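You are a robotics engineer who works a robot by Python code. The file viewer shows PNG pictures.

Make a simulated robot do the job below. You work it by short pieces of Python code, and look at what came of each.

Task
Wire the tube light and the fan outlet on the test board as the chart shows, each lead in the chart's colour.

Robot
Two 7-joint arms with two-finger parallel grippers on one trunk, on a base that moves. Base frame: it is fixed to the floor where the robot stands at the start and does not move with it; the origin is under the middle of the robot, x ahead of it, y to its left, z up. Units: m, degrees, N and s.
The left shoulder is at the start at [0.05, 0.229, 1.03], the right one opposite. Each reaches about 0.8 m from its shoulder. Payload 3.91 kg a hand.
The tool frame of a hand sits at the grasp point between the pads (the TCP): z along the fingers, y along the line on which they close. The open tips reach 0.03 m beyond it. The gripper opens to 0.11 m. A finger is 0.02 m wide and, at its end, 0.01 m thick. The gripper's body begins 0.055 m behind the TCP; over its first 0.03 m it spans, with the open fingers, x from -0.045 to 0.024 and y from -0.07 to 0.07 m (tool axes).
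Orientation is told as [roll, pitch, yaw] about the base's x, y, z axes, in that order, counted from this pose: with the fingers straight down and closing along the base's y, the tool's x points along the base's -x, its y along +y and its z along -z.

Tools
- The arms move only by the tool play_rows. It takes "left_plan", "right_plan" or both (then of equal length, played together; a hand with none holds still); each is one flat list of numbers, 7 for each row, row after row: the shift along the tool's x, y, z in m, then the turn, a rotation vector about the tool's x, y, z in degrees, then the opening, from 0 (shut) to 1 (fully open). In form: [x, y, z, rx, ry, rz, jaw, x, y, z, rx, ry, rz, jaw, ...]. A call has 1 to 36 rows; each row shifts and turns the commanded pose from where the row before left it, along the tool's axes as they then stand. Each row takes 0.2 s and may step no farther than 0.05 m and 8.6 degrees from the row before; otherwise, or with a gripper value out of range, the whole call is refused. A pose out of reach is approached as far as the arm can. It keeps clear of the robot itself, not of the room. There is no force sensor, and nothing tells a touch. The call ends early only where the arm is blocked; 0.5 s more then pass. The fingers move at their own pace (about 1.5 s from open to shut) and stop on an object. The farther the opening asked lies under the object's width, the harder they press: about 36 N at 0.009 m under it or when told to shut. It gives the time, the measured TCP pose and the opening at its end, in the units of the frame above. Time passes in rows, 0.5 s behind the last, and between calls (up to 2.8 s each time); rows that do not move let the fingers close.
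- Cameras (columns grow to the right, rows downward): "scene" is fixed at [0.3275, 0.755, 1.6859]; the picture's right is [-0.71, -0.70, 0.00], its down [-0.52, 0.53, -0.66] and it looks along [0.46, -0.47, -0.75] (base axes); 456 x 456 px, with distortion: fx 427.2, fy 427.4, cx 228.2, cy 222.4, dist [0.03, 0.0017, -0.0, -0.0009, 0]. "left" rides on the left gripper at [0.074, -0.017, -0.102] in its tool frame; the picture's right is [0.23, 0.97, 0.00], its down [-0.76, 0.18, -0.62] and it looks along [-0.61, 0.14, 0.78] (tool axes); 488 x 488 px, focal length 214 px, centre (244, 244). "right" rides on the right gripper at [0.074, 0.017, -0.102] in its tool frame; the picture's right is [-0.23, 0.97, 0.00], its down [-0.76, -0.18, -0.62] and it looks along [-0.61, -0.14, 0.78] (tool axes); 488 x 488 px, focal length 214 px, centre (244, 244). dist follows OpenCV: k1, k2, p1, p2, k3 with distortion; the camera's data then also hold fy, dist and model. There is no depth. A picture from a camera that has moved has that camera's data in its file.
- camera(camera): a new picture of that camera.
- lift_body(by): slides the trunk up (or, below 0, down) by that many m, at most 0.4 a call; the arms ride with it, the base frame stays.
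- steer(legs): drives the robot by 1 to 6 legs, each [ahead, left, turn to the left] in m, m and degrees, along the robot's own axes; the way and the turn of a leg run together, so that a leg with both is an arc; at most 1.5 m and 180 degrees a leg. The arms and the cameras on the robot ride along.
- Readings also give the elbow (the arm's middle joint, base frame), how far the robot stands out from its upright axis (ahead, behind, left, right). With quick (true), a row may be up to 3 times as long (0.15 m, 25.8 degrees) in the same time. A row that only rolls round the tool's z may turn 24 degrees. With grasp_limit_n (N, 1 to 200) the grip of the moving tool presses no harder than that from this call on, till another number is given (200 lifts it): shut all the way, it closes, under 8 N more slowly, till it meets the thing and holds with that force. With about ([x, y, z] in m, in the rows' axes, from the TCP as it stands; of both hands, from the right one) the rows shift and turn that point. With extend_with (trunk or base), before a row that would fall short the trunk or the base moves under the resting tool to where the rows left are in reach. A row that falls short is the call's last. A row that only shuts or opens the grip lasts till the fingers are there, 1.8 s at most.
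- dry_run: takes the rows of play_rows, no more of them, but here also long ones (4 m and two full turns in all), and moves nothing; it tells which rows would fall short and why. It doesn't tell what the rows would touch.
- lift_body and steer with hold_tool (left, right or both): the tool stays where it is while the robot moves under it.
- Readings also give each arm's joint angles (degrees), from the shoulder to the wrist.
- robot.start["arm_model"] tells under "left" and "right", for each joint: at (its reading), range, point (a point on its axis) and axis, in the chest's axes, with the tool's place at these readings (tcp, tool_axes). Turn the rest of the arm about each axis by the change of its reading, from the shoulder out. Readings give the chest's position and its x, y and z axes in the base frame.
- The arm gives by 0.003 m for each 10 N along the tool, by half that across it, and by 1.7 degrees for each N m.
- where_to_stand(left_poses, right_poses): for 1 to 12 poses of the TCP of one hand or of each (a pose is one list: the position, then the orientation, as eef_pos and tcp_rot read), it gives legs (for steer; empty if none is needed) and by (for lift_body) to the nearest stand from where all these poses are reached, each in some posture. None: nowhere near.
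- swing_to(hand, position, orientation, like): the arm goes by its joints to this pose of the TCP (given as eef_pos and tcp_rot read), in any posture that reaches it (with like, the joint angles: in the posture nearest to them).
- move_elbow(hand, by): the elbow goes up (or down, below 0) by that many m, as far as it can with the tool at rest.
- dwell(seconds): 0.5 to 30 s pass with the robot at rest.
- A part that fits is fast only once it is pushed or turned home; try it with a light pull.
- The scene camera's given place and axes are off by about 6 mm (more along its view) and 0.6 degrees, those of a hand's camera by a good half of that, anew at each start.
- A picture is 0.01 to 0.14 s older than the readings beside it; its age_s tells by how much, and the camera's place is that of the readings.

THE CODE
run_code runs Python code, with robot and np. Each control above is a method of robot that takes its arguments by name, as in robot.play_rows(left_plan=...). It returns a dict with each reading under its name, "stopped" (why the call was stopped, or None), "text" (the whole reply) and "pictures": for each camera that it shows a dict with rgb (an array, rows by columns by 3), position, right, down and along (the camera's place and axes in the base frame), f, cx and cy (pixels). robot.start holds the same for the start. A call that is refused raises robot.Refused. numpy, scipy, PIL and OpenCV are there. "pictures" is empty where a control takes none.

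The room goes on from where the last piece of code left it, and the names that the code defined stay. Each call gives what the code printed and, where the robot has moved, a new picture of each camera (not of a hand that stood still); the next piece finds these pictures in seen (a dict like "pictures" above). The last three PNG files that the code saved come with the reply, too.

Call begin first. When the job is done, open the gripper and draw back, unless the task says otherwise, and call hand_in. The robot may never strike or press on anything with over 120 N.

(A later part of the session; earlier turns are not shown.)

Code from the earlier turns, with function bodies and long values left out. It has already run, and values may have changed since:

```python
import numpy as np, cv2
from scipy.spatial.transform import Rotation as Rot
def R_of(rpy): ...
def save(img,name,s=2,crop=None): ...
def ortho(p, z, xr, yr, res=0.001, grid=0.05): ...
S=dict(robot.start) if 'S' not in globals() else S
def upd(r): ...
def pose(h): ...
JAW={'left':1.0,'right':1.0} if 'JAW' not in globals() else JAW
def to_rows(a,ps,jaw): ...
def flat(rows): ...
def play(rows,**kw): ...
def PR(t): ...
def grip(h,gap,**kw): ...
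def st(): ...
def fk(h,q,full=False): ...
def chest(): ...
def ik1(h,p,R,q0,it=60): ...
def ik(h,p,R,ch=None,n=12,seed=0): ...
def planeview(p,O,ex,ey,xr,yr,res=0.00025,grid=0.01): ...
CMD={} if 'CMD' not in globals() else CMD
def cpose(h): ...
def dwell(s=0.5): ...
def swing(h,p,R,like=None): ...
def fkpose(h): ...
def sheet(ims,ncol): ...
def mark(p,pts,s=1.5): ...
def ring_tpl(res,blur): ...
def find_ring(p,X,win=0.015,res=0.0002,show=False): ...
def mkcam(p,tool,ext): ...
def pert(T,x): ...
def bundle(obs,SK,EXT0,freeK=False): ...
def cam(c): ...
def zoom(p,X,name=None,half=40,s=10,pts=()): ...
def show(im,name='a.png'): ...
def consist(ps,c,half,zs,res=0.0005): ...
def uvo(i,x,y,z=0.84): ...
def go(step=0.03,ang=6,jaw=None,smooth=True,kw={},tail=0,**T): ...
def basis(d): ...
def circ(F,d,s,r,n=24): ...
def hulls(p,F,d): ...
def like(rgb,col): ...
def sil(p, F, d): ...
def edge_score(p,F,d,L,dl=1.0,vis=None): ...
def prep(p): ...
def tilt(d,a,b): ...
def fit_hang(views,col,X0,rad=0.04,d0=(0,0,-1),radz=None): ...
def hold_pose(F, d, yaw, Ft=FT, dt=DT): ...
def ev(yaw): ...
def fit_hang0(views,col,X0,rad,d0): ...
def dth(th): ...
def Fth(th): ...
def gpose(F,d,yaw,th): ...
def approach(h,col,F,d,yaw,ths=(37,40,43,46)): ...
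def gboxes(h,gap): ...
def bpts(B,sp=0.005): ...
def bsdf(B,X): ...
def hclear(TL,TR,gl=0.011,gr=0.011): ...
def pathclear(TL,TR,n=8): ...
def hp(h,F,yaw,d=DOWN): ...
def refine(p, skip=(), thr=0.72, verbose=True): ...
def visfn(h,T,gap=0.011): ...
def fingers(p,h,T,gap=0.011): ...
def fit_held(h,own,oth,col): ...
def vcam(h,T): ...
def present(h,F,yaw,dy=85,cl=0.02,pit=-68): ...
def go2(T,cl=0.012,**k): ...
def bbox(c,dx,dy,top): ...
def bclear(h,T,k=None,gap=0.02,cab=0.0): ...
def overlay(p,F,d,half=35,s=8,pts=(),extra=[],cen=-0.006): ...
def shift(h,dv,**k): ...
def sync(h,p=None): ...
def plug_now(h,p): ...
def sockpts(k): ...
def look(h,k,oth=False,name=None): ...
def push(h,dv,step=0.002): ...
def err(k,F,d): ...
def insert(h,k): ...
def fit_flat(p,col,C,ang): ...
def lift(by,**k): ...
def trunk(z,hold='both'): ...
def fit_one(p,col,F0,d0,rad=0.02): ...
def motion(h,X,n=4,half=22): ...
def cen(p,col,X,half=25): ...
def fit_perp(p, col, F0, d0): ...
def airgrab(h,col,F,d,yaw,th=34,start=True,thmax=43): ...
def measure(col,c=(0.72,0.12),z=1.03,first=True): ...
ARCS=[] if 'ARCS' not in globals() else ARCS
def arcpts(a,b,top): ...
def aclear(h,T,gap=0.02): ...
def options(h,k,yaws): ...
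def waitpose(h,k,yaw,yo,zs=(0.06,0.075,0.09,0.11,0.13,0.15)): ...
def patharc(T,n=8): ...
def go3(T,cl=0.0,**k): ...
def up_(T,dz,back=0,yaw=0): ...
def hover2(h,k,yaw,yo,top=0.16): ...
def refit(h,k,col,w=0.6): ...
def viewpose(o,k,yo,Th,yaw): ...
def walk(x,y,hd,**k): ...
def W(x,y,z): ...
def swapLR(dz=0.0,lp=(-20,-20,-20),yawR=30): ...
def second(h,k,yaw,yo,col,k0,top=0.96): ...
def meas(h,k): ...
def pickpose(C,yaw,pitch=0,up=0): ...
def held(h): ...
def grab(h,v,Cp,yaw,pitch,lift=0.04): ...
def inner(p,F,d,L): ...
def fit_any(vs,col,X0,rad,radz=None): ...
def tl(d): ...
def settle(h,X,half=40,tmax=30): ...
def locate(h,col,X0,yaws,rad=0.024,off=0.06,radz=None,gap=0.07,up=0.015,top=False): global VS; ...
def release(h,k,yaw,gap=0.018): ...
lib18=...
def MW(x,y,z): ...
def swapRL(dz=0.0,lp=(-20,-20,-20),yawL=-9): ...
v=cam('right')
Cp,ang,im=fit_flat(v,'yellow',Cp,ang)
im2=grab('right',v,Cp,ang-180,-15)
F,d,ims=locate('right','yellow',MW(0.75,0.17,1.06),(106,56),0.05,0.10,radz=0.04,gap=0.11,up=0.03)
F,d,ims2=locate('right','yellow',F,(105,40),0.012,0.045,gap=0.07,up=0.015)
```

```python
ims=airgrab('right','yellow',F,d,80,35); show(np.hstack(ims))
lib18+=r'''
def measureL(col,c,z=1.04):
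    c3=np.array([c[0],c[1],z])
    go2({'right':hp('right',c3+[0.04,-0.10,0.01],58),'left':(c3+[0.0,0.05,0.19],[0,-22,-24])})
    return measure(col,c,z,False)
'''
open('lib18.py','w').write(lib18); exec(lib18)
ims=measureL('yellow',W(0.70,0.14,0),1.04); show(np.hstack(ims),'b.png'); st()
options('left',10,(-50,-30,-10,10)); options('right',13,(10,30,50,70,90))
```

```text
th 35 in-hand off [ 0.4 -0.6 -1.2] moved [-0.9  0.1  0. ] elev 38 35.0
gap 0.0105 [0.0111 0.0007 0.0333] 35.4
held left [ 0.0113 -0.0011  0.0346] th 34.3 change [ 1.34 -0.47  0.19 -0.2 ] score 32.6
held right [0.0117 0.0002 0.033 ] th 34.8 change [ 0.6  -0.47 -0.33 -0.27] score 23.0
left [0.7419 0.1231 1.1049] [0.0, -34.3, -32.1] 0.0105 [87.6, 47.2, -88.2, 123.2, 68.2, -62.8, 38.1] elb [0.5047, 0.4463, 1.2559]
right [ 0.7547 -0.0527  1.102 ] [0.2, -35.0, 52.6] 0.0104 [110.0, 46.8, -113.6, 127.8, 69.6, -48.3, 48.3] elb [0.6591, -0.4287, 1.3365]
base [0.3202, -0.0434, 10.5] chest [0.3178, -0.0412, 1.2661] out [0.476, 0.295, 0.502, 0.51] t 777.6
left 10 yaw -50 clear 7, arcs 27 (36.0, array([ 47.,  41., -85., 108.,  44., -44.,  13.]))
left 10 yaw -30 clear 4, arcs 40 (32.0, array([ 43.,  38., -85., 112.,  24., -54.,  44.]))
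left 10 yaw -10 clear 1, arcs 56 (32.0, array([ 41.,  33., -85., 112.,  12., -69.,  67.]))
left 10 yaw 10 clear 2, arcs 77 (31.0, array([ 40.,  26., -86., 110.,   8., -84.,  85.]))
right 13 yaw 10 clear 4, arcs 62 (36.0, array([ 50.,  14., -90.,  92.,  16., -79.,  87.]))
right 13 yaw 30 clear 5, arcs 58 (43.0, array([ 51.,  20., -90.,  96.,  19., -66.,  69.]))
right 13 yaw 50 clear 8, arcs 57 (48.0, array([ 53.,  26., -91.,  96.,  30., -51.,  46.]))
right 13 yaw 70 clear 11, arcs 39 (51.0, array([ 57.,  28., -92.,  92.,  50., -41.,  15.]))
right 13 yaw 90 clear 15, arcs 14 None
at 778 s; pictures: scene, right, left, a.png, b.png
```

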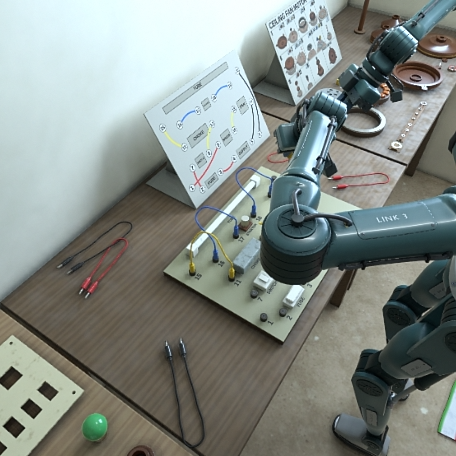

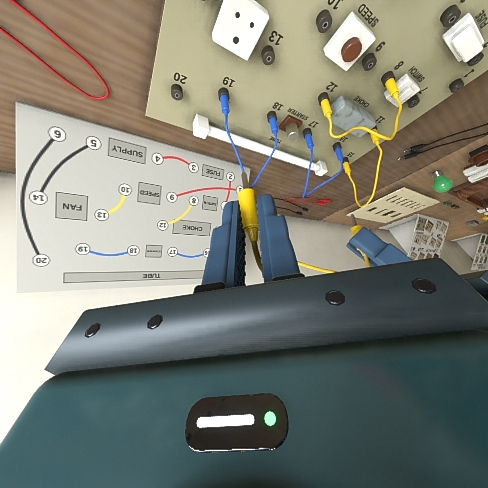

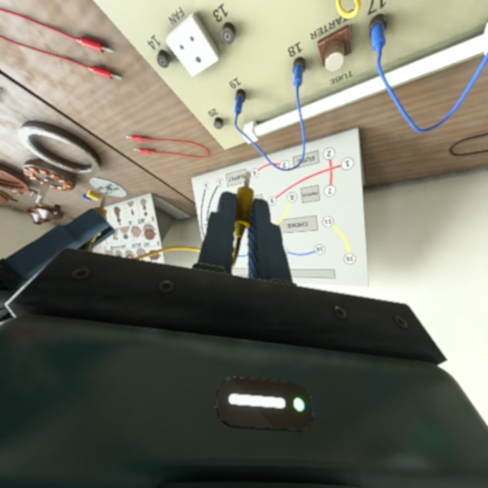

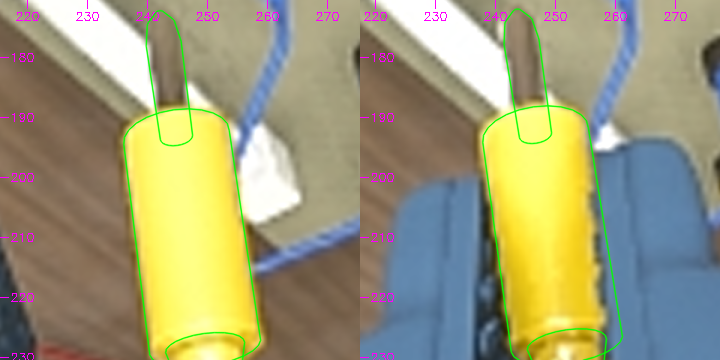

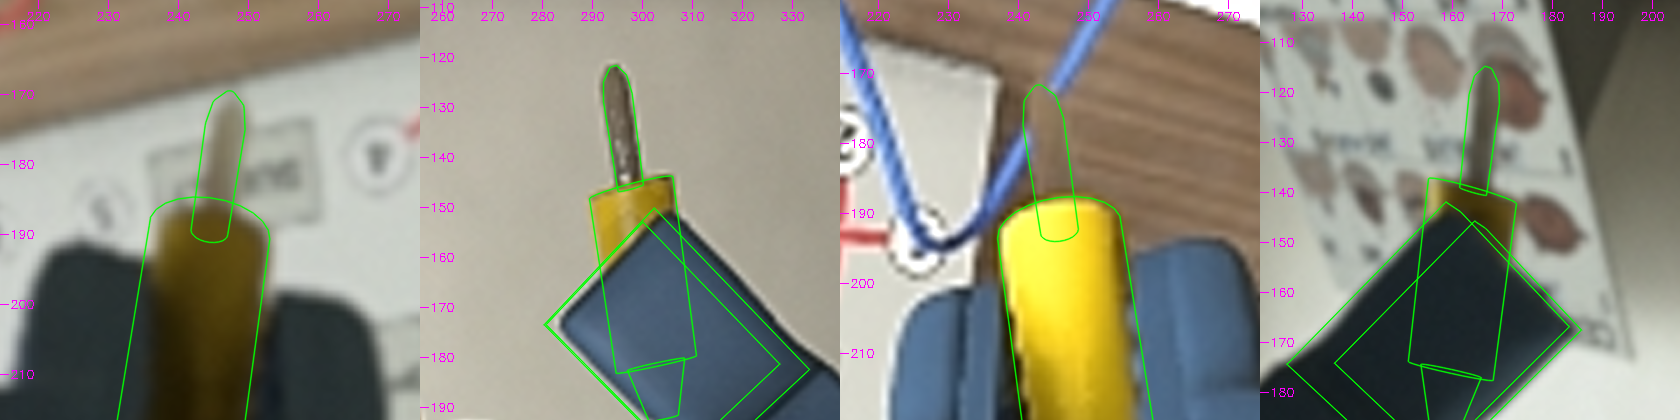

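```python
hover2('right',13,58,-20)
ims=refit('right',13,'yellow'); show(np.hstack(ims),'b.png')
ims=insert('right',13); show(np.hstack(ims)); st()
```

```text
wait [0.7666 0.1153 0.9208] dist 0.111
held right [0.0117 0.0005 0.0328] th 35.3 change [ 0.07 -0.18 -0.22  0.24] score 23.0
  tip change mm [ 0.18  0.29 -0.3 ] [10, 13, 14, 20] [13]
  align [-0.07 -0.62  3.41] [10, 13, 14]
  enter [-0.01 -0.13 -4.16] give -0.2
  mid [ 0.   -0.12 -9.98] give 2.0
  seat height -0.18 give 4.8
  pull: height -0.04 give -1.1 gap 0.0104
left [0.7581 0.1205 0.9558] [0.1, -34.4, -20.3] 0.0105 [71.2, 40.3, -97.6, 113.9, 39.3, -56.5, 57.6] elb [0.5221, 0.4167, 1.1839]
right [0.7678 0.0422 0.8642] [0.2, -34.7, 57.5] 0.0104 [75.0, 21.9, -117.7, 95.3, 35.5, -34.9, 60.0] elb [0.7032, -0.3041, 1.1797]
base [0.3202, -0.0434, 10.5] chest [0.3182, -0.0419, 1.2656] out [0.491, 0.295, 0.476, 0.397] t 791.5
at 792 s; pictures: scene, right, left, b.png, a.png
```

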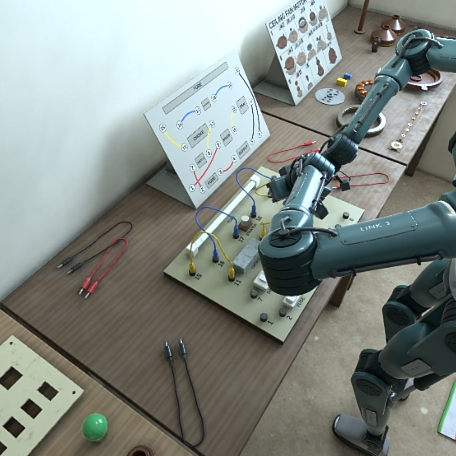

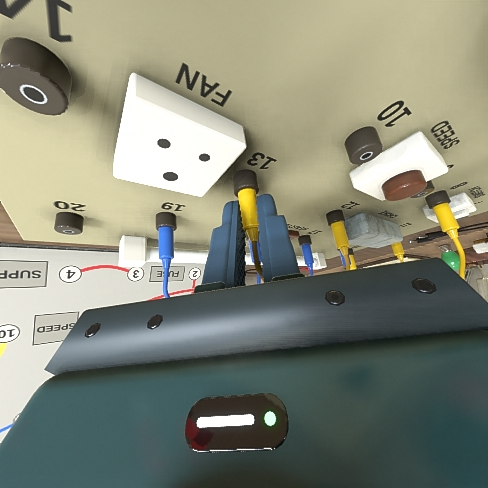

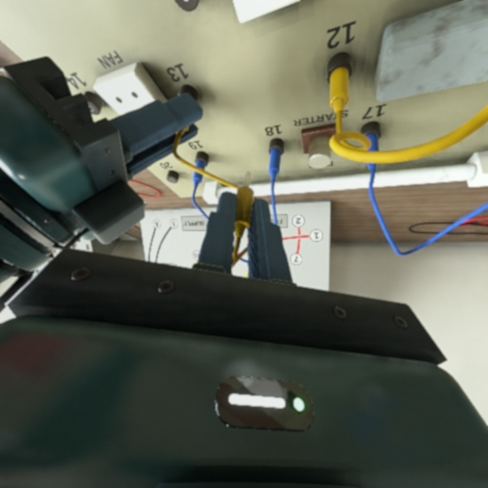

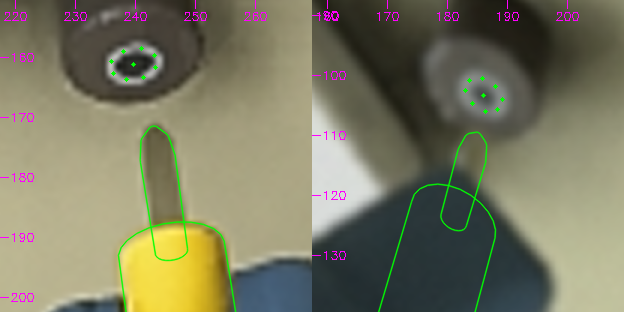

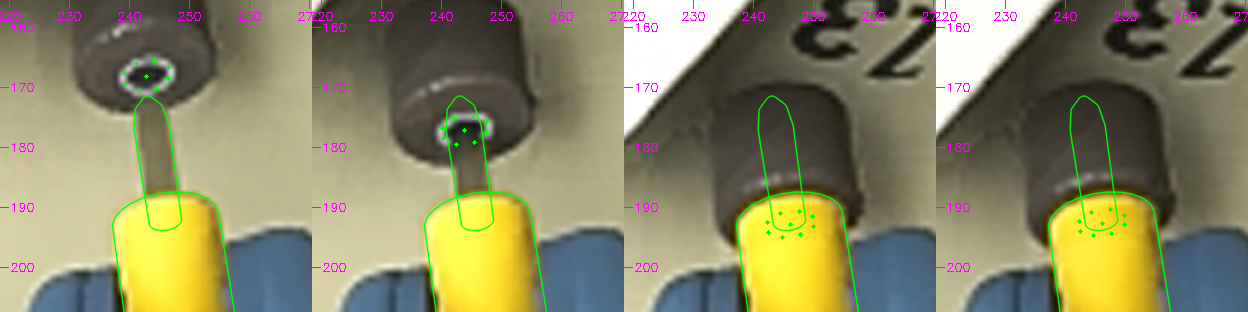

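```python
release('right',13,58)
go3({'right':([0.71,-0.04,0.95],[0,-38,60])})
ims=second('left',10,-35,60,'yellow',13); show(np.hstack(ims),'b.png')
ims=insert('left',10); show(np.hstack(ims))
```

```text
view [ 0.7067 -0.0068  0.9212]
held left [ 0.01   -0.0007  0.0345] th 34.6 change [-1.22 -0.12 -0.07  0.18] score 24.9
  tip change mm [-1.13  0.35 -0.13] [9] [5, 10, 14]
  align [-0.13  0.29  3.2 ] [9]
  enter [-0.9  -0.12 -4.06] give -0.0
  mid [-0.8  -0.13 -9.24] give 2.8
  seat height 0.68 give 5.7
  seat height 0.73 give 6.2
  seat height 0.32 give 6.2
  pull: height 0.17 give -1.4 gap 0.0105
at 809 s; pictures: scene, right, left, b.png, a.png
```

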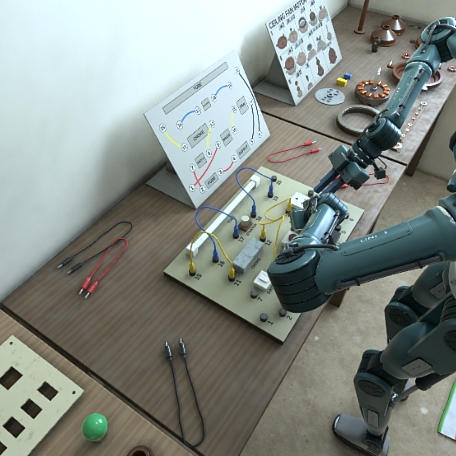

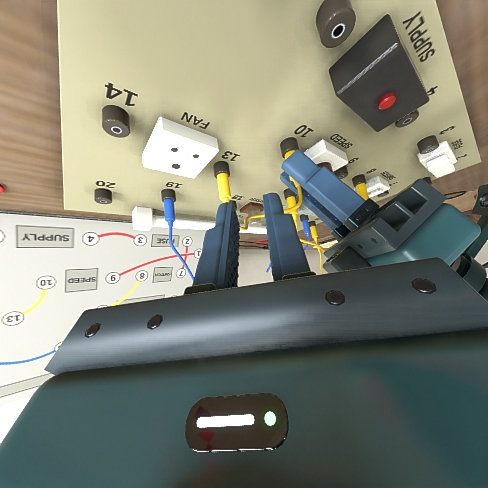

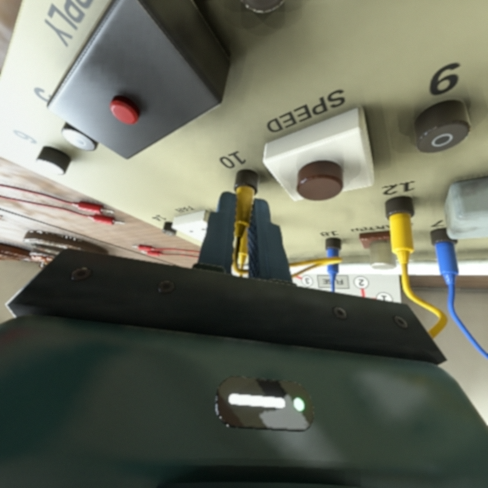

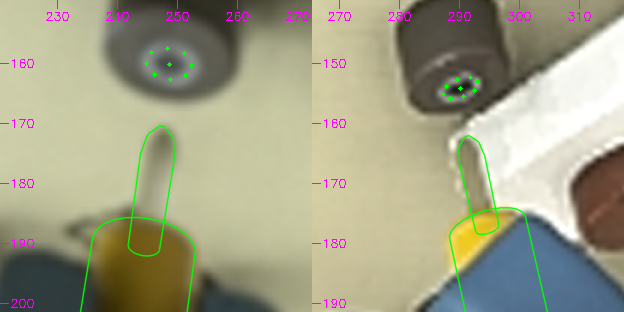

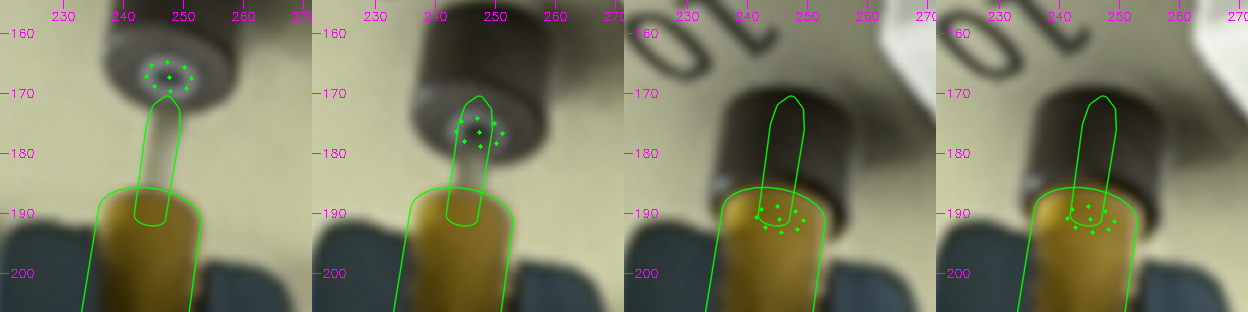

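```python
release('left',10,-35); ARCS.append((10,13,0.96))
go3({'left':([0.65,0.14,1.08],[0,-25,-30]),'right':([0.69,-0.10,1.08],[0,-25,40])})
go3({'left':(W(0.64,0.30,1.10),[0,-20,-10]),'right':(W(0.68,-0.06,1.10),[0,-20,30])})
vb=cam('right'); save(vb['rgb'][:290][::-1,::-1],'b.png',2)
def chest_at(x,y,hd,z): return np.array([x,y,z]),Rot.from_euler('z',hd,degrees=True).as_matrix()
def pk(C,yaw,roll,up=0):
    R=Rot.from_rotvec(np.radians(roll)*ev(yaw)).as_matrix()@R_of([0,0,yaw])
    return np.array([C[0],C[1],0.8+0.016*abs(np.sin(np.radians(roll)))+up])-R@np.array([0,0,0.03])+0.004*R[:,2]*[1,1,0],R
for hd in(-50,-60,-70):
  for roll in(0,6,10):
    T=pk([1.043,0.565],-90,roll); s=ik('left',*T,ch=chest_at(0.222,0.41,hd,1.05),n=3); print(hd,roll,T[1][:,2].round(2),s[:1])
```

```text
-50 0 [ 0.  0. -1.] []
-50 6 [ 0.1   0.   -0.99] [(33.0, array([ 79.,  72., -78.,  35.,  85., -82., -76.]), array([0.724, 0.615, 1.032]))]
-50 10 [ 0.17  0.   -0.98] [(37.0, array([ 77.,  76., -78.,  45.,  85., -78., -71.]), array([0.715, 0.641, 1.033]))]
-60 0 [ 0.  0. -1.] [(23.0, array([ 75.,  80., -77.,  25.,  90., -87., -85.]), array([0.743, 0.569, 1.035]))]
-60 6 [ 0.1   0.   -0.99] [(36.0, array([ 72.,  89., -80.,  43.,  94., -79., -76.]), array([0.725, 0.616, 1.046]))]
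-60 10 [ 0.17  0.   -0.98] [(42.0, array([ 62.,  94., -73.,  51., -85.,  73., 108.]), array([0.715, 0.635, 1.055]))]
-70 0 [ 0.  0. -1.] [(25.0, array([ 73.,  95., -92.,  27., 107., -83., -89.]), array([0.744, 0.553, 1.051]))]
-70 6 [ 0.1   0.   -0.99] [(42.0, array([ 59., 104., -86.,  44., -67.,  71.,  98.]), array([0.726, 0.588, 1.079]))]
-70 10 [ 0.17  0.   -0.98] [(39.0, array([ 82., 108., -95.,  52.,  97., -72., -76.]), array([0.712, 0.615, 1.059]))]
at 815 s; pictures: scene, right, left, b.png
```

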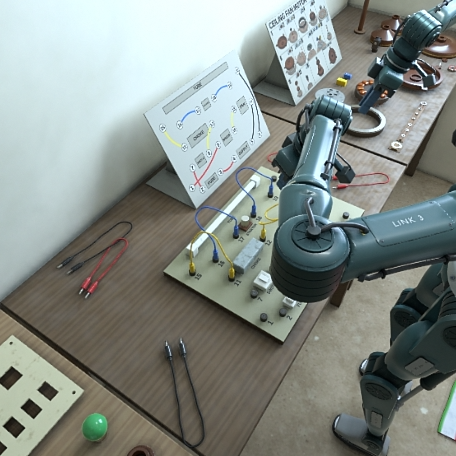

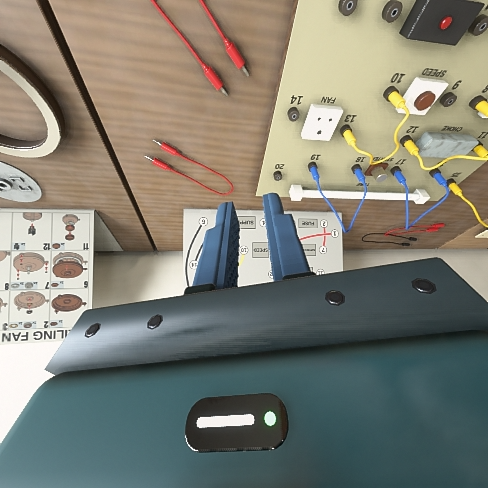

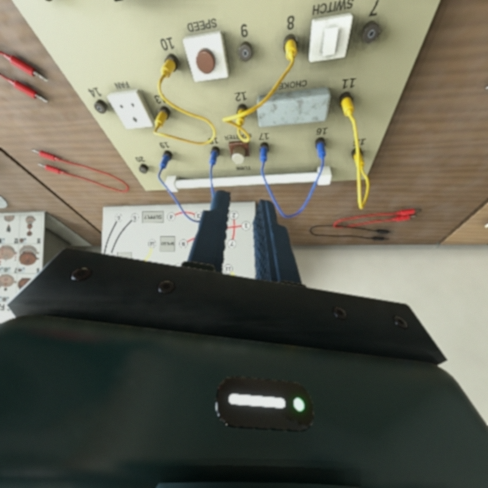

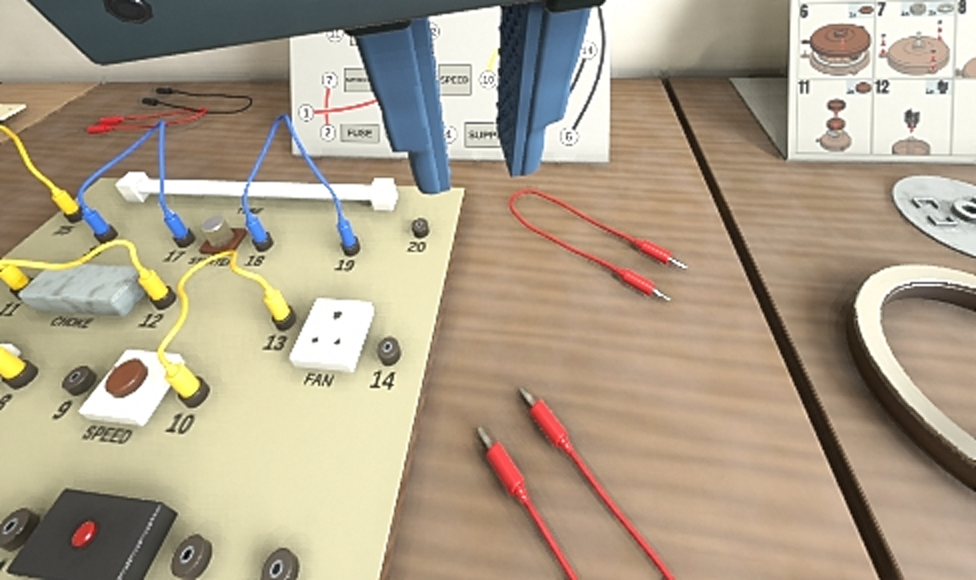

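```python
walk(0.27,-0.05,10.5)
walk(0.185,0.405,-55)
r=walk(0.22,0.41,-55); st()
```

```text
base [0.2698, -0.0448, 10.4] edge distance 0.308 
base [0.1842, 0.4009, -54.1] edge distance 0.308 
base [0.216, 0.4095, -54.5] edge distance 0.275 
left [0.591  0.1767 1.0995] [-0.1, -20.0, -74.5] 0.0185 [89.5, 55.0, -90.4, 128.7, 73.1, -77.8, 55.1] elb [0.7437, 0.4886, 1.2821]
right [ 0.2837 -0.0144  1.0989] [0.2, -19.9, -34.7] 0.0183 [102.6, 62.2, -105.0, 134.7, 75.1, -71.3, 56.0] elb [-0.061, -0.0457, 1.3117]
base [0.216, 0.4095, -54.5] chest [0.2171, 0.4089, 1.2833] out [0.435, 0.295, 0.53, 0.555] t 824.7
at 825 s; pictures: scene, right, left
```

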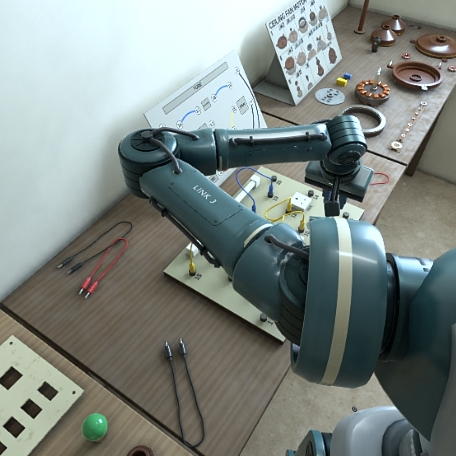

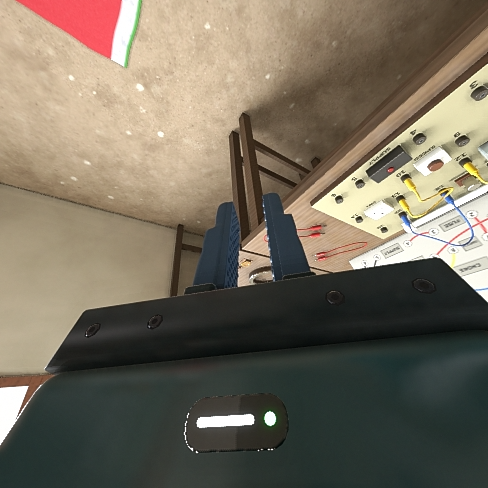

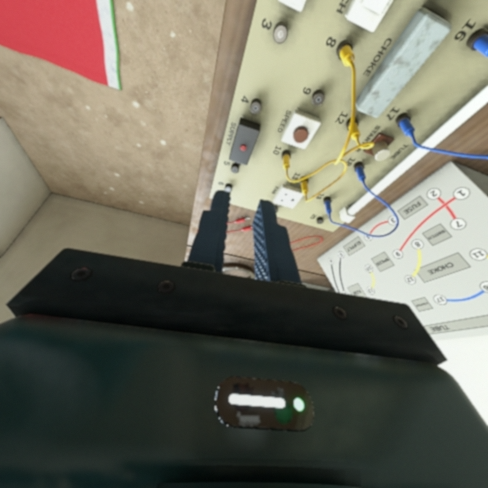

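```python
JAW['left']=0.06/0.11
go3({'left':([0.80,0.42,1.10],[0,-10,-80])})
go3({'left':([0.90,0.56,1.0],[0,0,-85])})
trunk(1.09)
go3({'left':pk([0.985,0.55],-85,3,0.09)}); dwell(0.5); vo=cam('left'); st()
show(ortho(vo,0.8058,(0.90,1.12),(0.34,0.66),0.0003,0.02))
```

```text
left [0.9821 0.5522 0.9209] [3.2, 0.3, -85.1] 0.0598 [80.4, 89.5, -75.9, 62.4, 85.9, -91.5, -58.3] elb [0.698, 0.6658, 1.0942]
right [ 0.2829 -0.0141  1.1001] [0.2, -19.9, -34.7] 0.0183 [124.3, 57.5, -89.4, 122.0, 107.2, -91.0, 47.4] elb [-0.053, -0.0336, 1.1941]
base [0.2162, 0.4095, -54.5] chest [0.2166, 0.4106, 1.09] out [0.409, 0.295, 0.76, 0.539] t 834.3
at 834 s; pictures: scene, left, a.png
```

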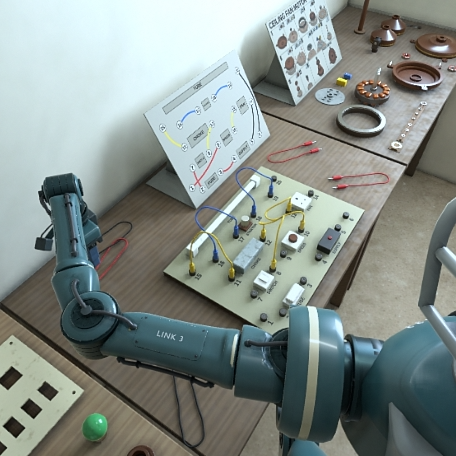

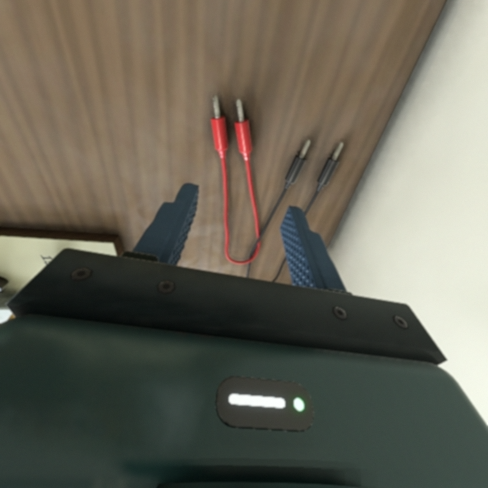

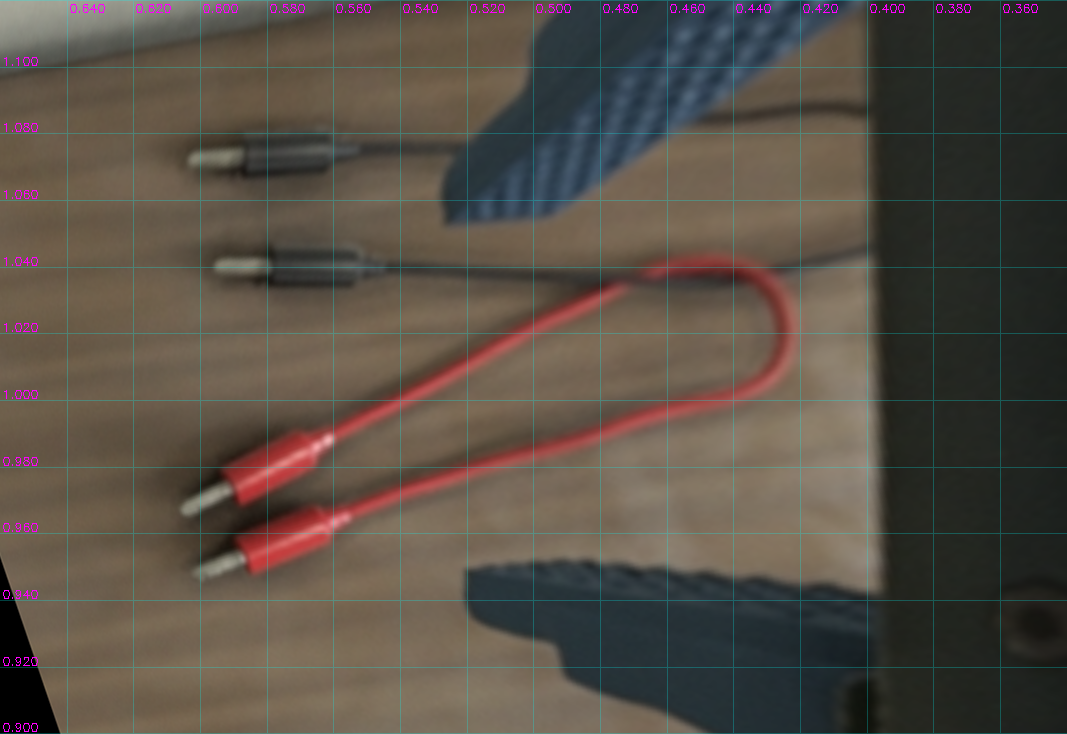

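```python
JAW['left']=1.0
go3({'left':pk([1.02,0.42],-85,6,0.02)},step=0.02); dwell(0.5); v1=cam('left')
go3({'left':(np.array([1.03,0.47,0.85]),R_of([0,-20,-20]))},step=0.02); dwell(0.5); v2=cam('left'); st()
show(np.hstack([ortho(v,0.803,(1.0,1.08),(0.40,0.51),0.00015,0) for v in(v1,v2)]))
```

```text
left [1.0282 0.4727 0.8523] [0.1, -19.7, -20.0] 0.11 [69.6, 83.5, -78.1, 63.3, 86.7, -62.3, 15.0] elb [0.7113, 0.6397, 1.0753]
right [ 0.2829 -0.0141  1.1   ] [0.2, -19.9, -34.7] 0.0183 [124.4, 57.5, -89.4, 121.9, 107.2, -91.1, 47.4] elb [-0.053, -0.0336, 1.1941]
base [0.2162, 0.4095, -54.5] chest [0.2176, 0.4103, 1.0885] out [0.479, 0.295, 0.758, 0.539] t 840.0
at 840 s; pictures: scene, left, a.png
```

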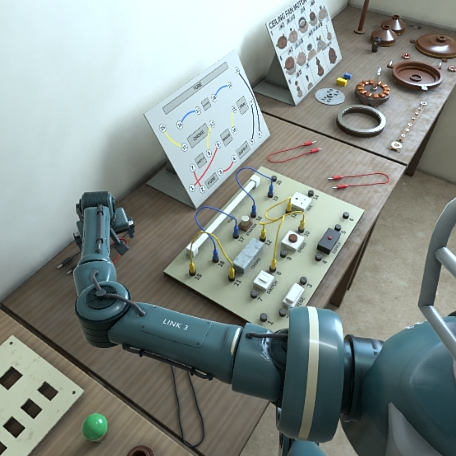

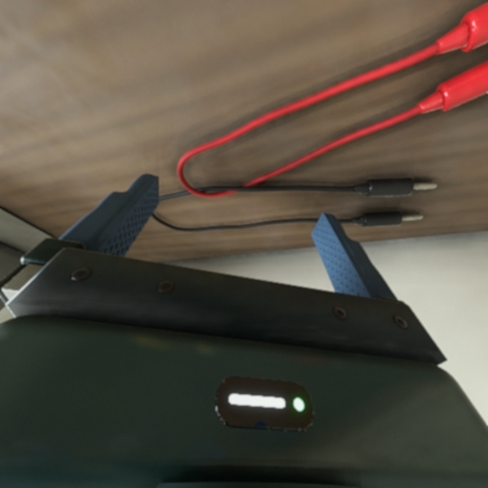

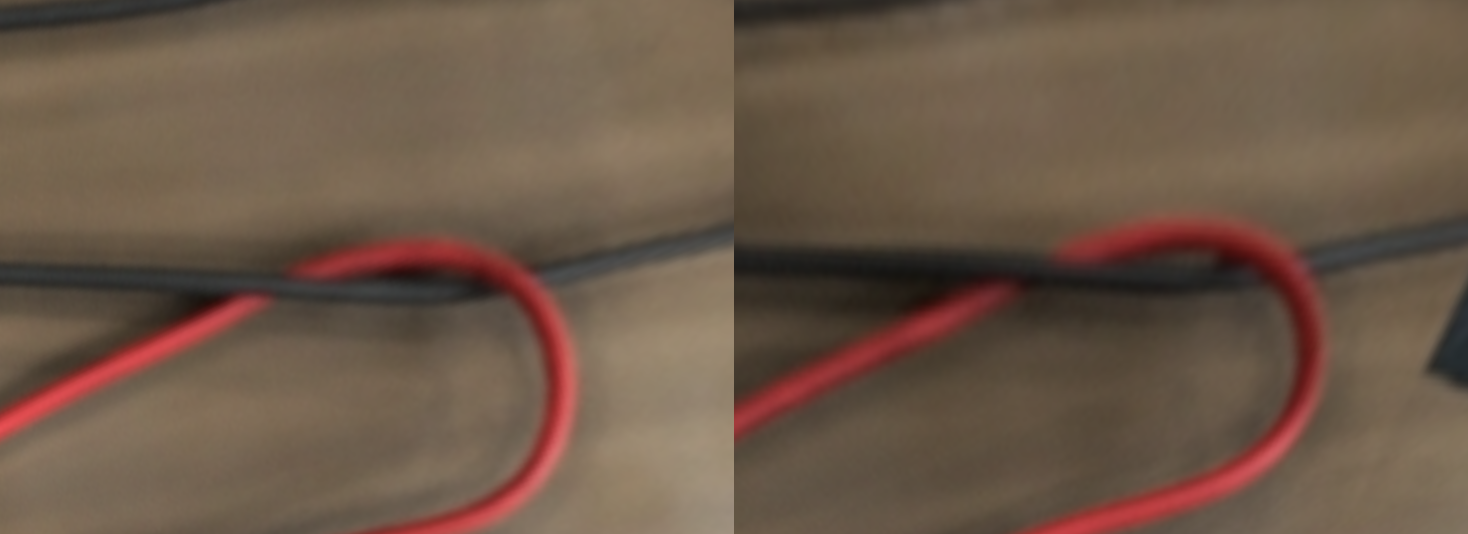

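```python
lib18+=r'''
def pk(C,yaw,roll,up=0):
    R=Rot.from_rotvec(np.radians(roll)*ev(yaw)).as_matrix()@R_of([0,0,yaw])
    return np.array([C[0],C[1],0.8+0.019*abs(np.sin(np.radians(roll)))+up])-R@np.array([0,0,0.03])+0.004*R[:,2]*[1,1,0],R
def grab2(h,v,f,lift=0.03):
    sync(h,v); go(step=0.012,**{h:f(0.008)}); dwell(0.5); sync(h); go(step=0.003,tail=1,**{h:f(0)})
    grip(h,0.0); print('gap',S[h+'_finger_gap']); held(h)
    shift(h,[0,0,lift],step=0.01); dwell(0.5); print('gap',S[h+'_finger_gap']); held(h)
    return zoom(cam(h),(244,205),None,45,5)
'''
open('lib18.py','w').write(lib18); exec(lib18)
JAW['left']=0.024/0.11
Cp,ang=np.array([1.040,0.566]),90
go3({'left':(np.array([1.0,0.53,0.90]),R_of([0,-5,-60]))},step=0.02)
trunk(1.06)
print(ik('left',*pk(Cp,-90,5),n=1))
go3({'left':pk(Cp,-90,5,0.04)},step=0.015); dwell(0.5)
v=cam('left'); Cp,ang,im=fit_flat(v,'black',Cp,ang); show(im); st()
```

```text
[(33.0, array([ 70.,  77., -69.,  35.,  85., -82., -78.]), array([0.724, 0.607, 1.039]))]
flat [1.0395 0.5659 0.8058] 88.4 14.0
left [1.0354 0.567  0.8715] [4.9, 0.2, -89.6] 0.0236 [77.8, 77.7, -70.8, 36.5, 81.5, -87.5, -77.6] elb [0.7255, 0.6135, 1.0529]
right [ 0.2827 -0.0139  1.0996] [0.2, -19.9, -34.7] 0.0183 [126.0, 55.9, -87.2, 118.5, 109.7, -94.2, 46.5] elb [-0.0476, -0.0354, 1.1747]
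base [0.2162, 0.4095, -54.5] chest [0.2173, 0.4091, 1.0632] out [0.409, 0.295, 0.811, 0.535] t 845.6
at 846 s; pictures: scene, left, a.png
```

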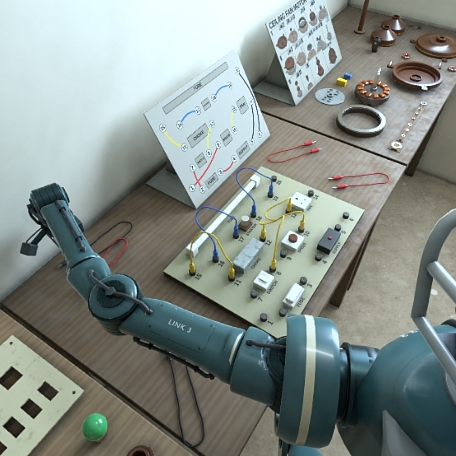

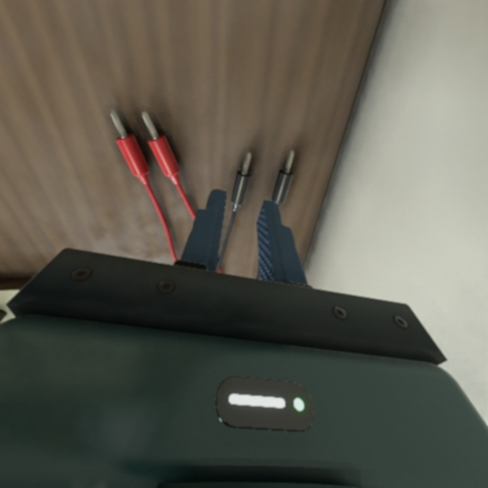

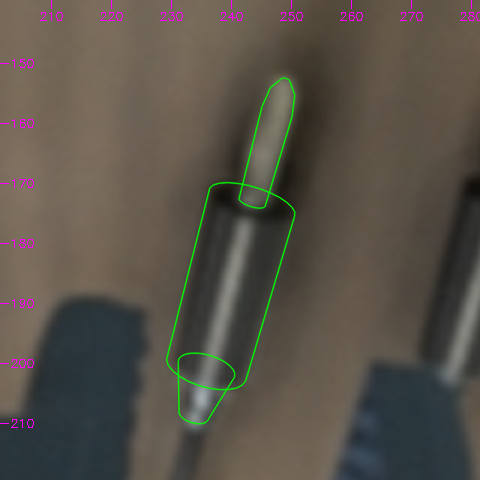

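```python
im=grab2('left',v,lambda u:pk(Cp,ang-180,5,u))
go3({'left':([1.0,0.53,0.93],[0,-5,-80])},step=0.015); held('left'); s1=cam('scene')
trunk(1.16)
go3({'left':([0.97,0.50,1.03],[0,-12,-65])},step=0.015); held('left'); s2=cam('scene'); l2=cam('left')
trunk(1.27)
go3({'left':([0.96,0.49,1.13],[0,-18,-55])},step=0.015); held('left'); s3=cam('scene')
show(np.hstack([cv2.resize(s['rgb'][170:330,30:190],None,fx=3,fy=3,interpolation=cv2.INTER_CUBIC) for s in(s1,s2,s3)])); st()
```

```text
gap 0.0102
gap 0.0102
left [0.9592 0.4875 1.1279] [0.1, -17.9, -55.5] 0.0102 [67.1, 96.7, -62.9, 78.5, 97.5, -77.9, -19.3] elb [0.675, 0.6962, 1.2834]
right [ 0.2829 -0.0149  1.0992] [0.2, -20.0, -34.8] 0.0183 [104.4, 62.2, -103.8, 134.7, 77.9, -72.6, 55.4] elb [-0.059, -0.0487, 1.3034]
base [0.2162, 0.4095, -54.5] chest [0.2162, 0.4109, 1.269] out [0.409, 0.295, 0.704, 0.556] t 860.8
at 861 s; pictures: scene, left, a.png
```

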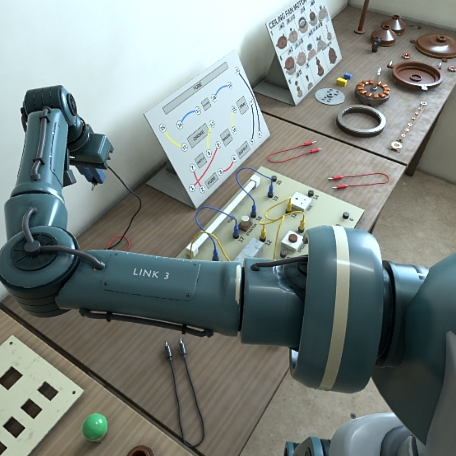

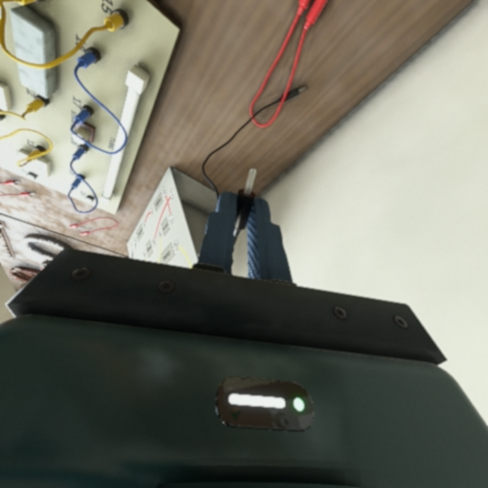

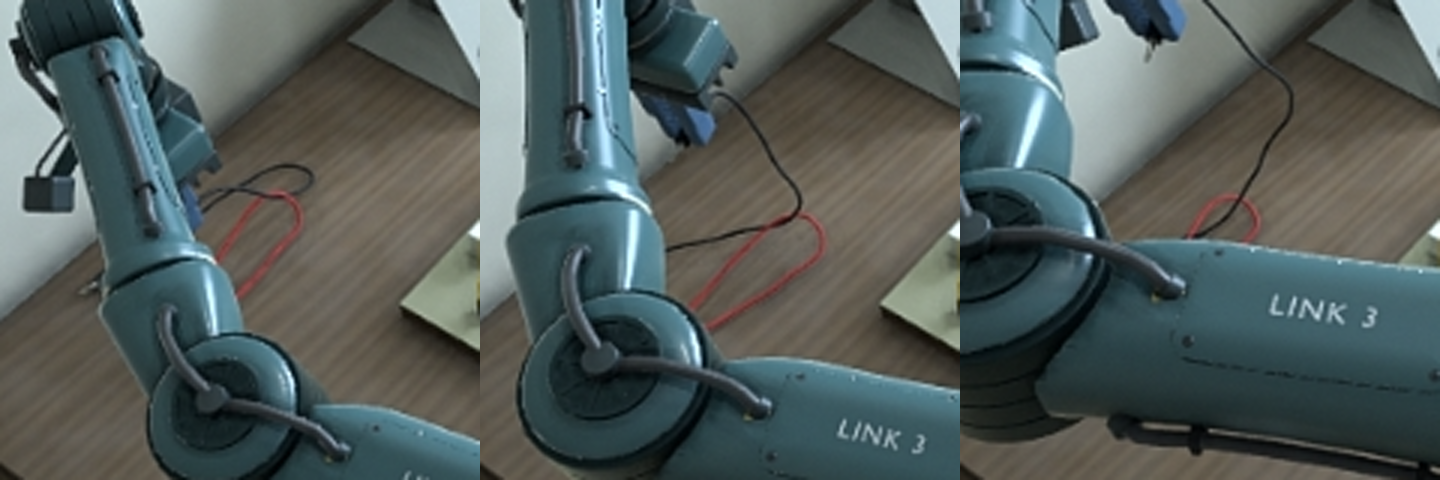

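```python
ls=[]
for z in(1.18,1.23,1.29):
    go3({'left':([0.95,0.49,z],[0,-24,-55])},step=0.01); held('left'); dwell(0.5); ls.append(cam('left'))
show(np.hstack([cv2.resize(s['rgb'][0:200,170:370],None,fx=2.4,fy=2.4,interpolation=cv2.INTER_CUBIC) for s in ls])); st()
```

```text
left [0.9514 0.4863 1.2892] [0.0, -23.8, -55.1] 0.0102 [78.8, 86.8, -36.1, 72.0, 82.5, -107.7, -17.8] elb [0.6997, 0.6597, 1.2734]
right [ 0.283  -0.015   1.0993] [0.2, -20.0, -34.8] 0.0183 [105.1, 62.2, -103.3, 134.6, 78.9, -73.1, 55.1] elb [-0.0598, -0.0488, 1.3035]
base [0.2162, 0.4095, -54.5] chest [0.2169, 0.4092, 1.2634] out [0.409, 0.295, 0.696, 0.556] t 869.7
at 870 s; pictures: scene, left, a.png
```

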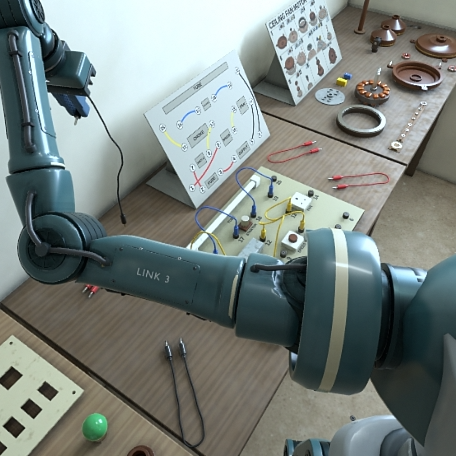

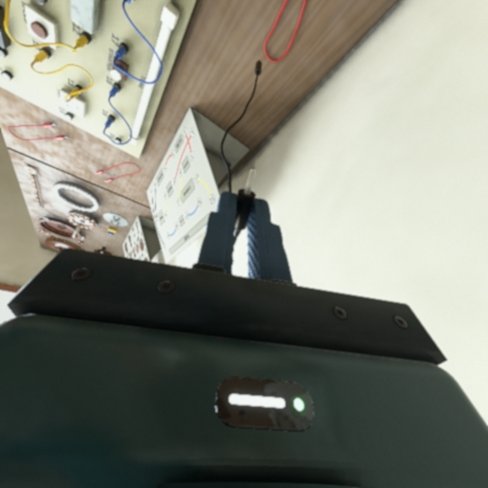

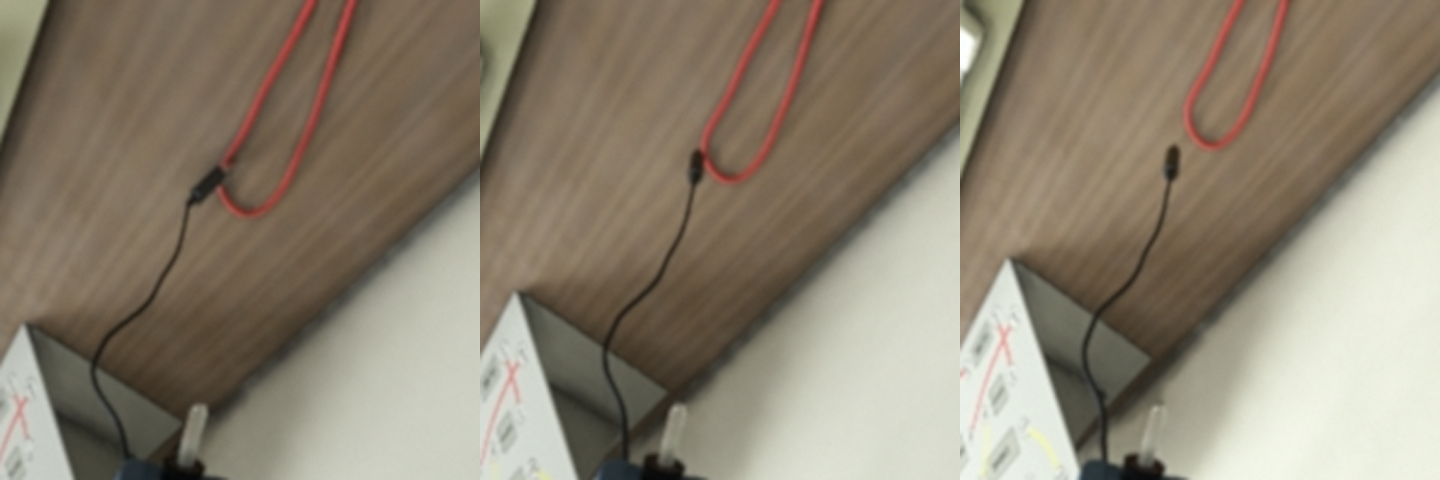

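```python
go3({'left':([0.90,0.46,1.36],[0,-42,-55])},step=0.02)
go3({'left':([0.68,0.22,1.42],[0,-48,-90])},step=0.02); held('left')
walk(0.185,0.405,-54.5); r=upd(robot.steer(legs=[[0,0,65]])); CMD.clear(); held('left')
walk(0.275,-0.05,10.5); walk(0.31,-0.04,10.5); held('left')
go3({'left':(W(0.70,0.21,1.42),[0,-48,-50])},step=0.02); dwell(2.5)
F,d,ims=locate('right','black',W(0.745,0.16,1.06),(95,50),0.05,0.10,gap=0.11,up=0.03); show(np.hstack(ims)); st()
```

```text
base [0.1891, 0.4042, -53.9] edge distance 0.303 
base [0.2697, -0.0451, 10.7] edge distance 0.308 
base [0.3125, -0.0427, 10.8] edge distance 0.265 
  still after 1.8 s (8)
  still after 1.8 s (3)
hang [0.7958 0.049  1.0564] [-0.0216 -0.0395 -0.999 ] (0.7, 43.9) tilt 3 toward -119
left [0.7443 0.1048 1.4201] [-0.2, -48.1, -49.7] 0.0102 [96.0, 29.9, -41.8, 97.5, 94.2, -92.4, 11.3] elb [0.5598, 0.3825, 1.3162]
right [ 0.7172 -0.0297  1.1259] [-0.2, -34.9, 50.2] 0.1093 [98.7, 43.7, -97.2, 132.5, 65.0, -63.4, 56.9] elb [0.676, -0.4143, 1.3074]
base [0.3127, -0.0427, 10.8] chest [0.313, -0.0437, 1.2733] out [0.488, 0.295, 0.445, 0.491] t 899.8
at 900 s; pictures: scene, right, left, a.png
```

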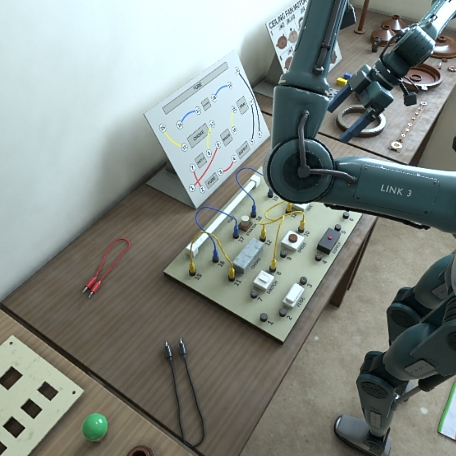

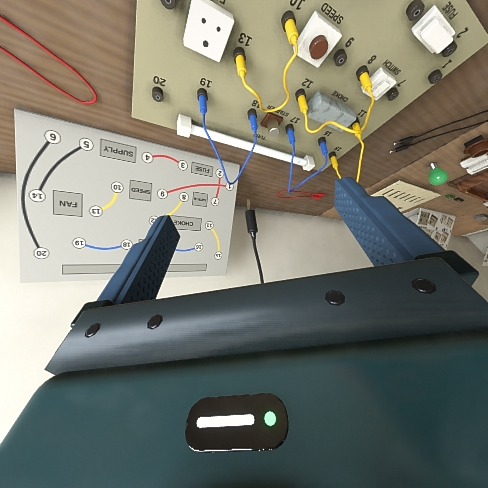

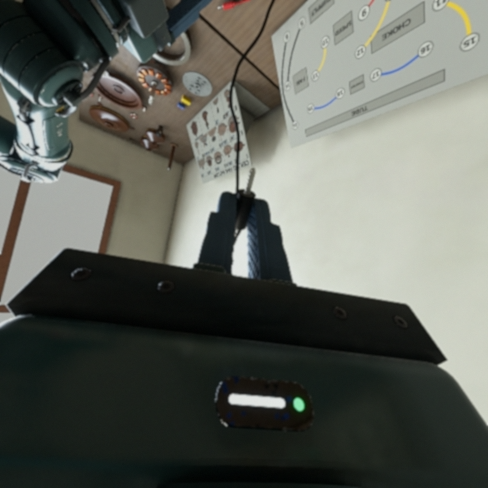

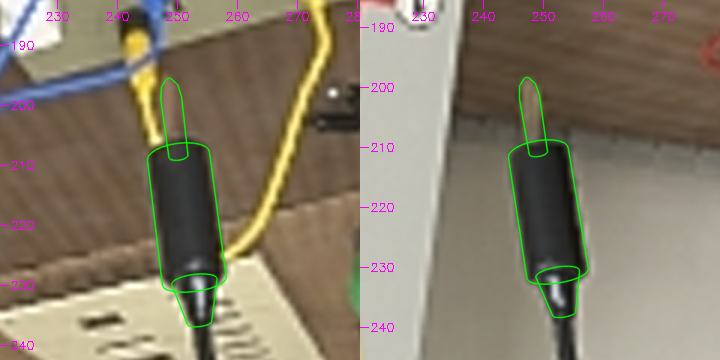

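```python
F,d,ims=locate('right','black',F,(100,40),0.012,0.045,gap=0.07,up=0.015)
ims+=airgrab('right','black',F,d,65,35); show(np.hstack(ims))
go3({'left':(W(0.73,0.29,1.37),[0,-38,-55]),'right':(W(0.72,0.10,1.18),[0,-30,60])})
go3({'left':(W(0.75,0.32,1.27),[0,-25,-55]),'right':(W(0.72,0.07,1.30),[0,-18,70])})
go3({'left':(W(0.75,0.27,1.17),[0,-20,-55]),'right':(W(0.72,0.07,1.37),[0,-18,70])})
grip('left',0.06)
go3({'left':(W(0.71,0.34,1.15),[0,-35,-55])})
go3({'right':(W(0.70,0.13,1.37),[0,-18,30])}); dwell(4); held('right')
F,d,ims=locate('left','black',W(0.745,0.16,1.05),(-85,-35),0.05,0.10,radz=0.04,gap=0.11,up=0.03); show(np.hstack(ims),'b.png'); st()
```

```text
still after 1.8 s (9)
  still after 1.8 s (7)
hang [0.7963 0.0506 1.0562] [-0.0025 -0.0045 -1.    ] (0.68, 44.3) tilt 0 toward -119
th 35 in-hand off [ 0.6 -0.2  0.3] moved [-0.2 -0.1 -0.1] elev 31 34.6
gap 0.0103 [0.0113 0.0007 0.0348] 35.0
  still after 1.8 s (10)
  still after 1.8 s (4)
hang [0.7827 0.0545 1.0236] [-0.5013 -0.1021 -0.8592] (0.59, 32.1) tilt 31 toward -168
left [0.6986 0.119  1.1142] [0.2, -35.0, -34.9] 0.1095 [57.9, 44.0, -54.7, 131.2, 61.5, -83.0, 29.7] elb [0.4808, 0.429, 1.1531]
right [0.7424 0.0265 1.3716] [-0.2, -18.1, 29.9] 0.0103 [130.0, 17.0, -89.3, 85.0, 113.2, -93.7, 51.8] elb [0.646, -0.285, 1.4647]
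base [0.3127, -0.0427, 10.8] chest [0.313, -0.0426, 1.2694] out [0.472, 0.295, 0.503, 0.359] t 932.6
at 933 s; pictures: scene, right, left, a.png, b.png
```

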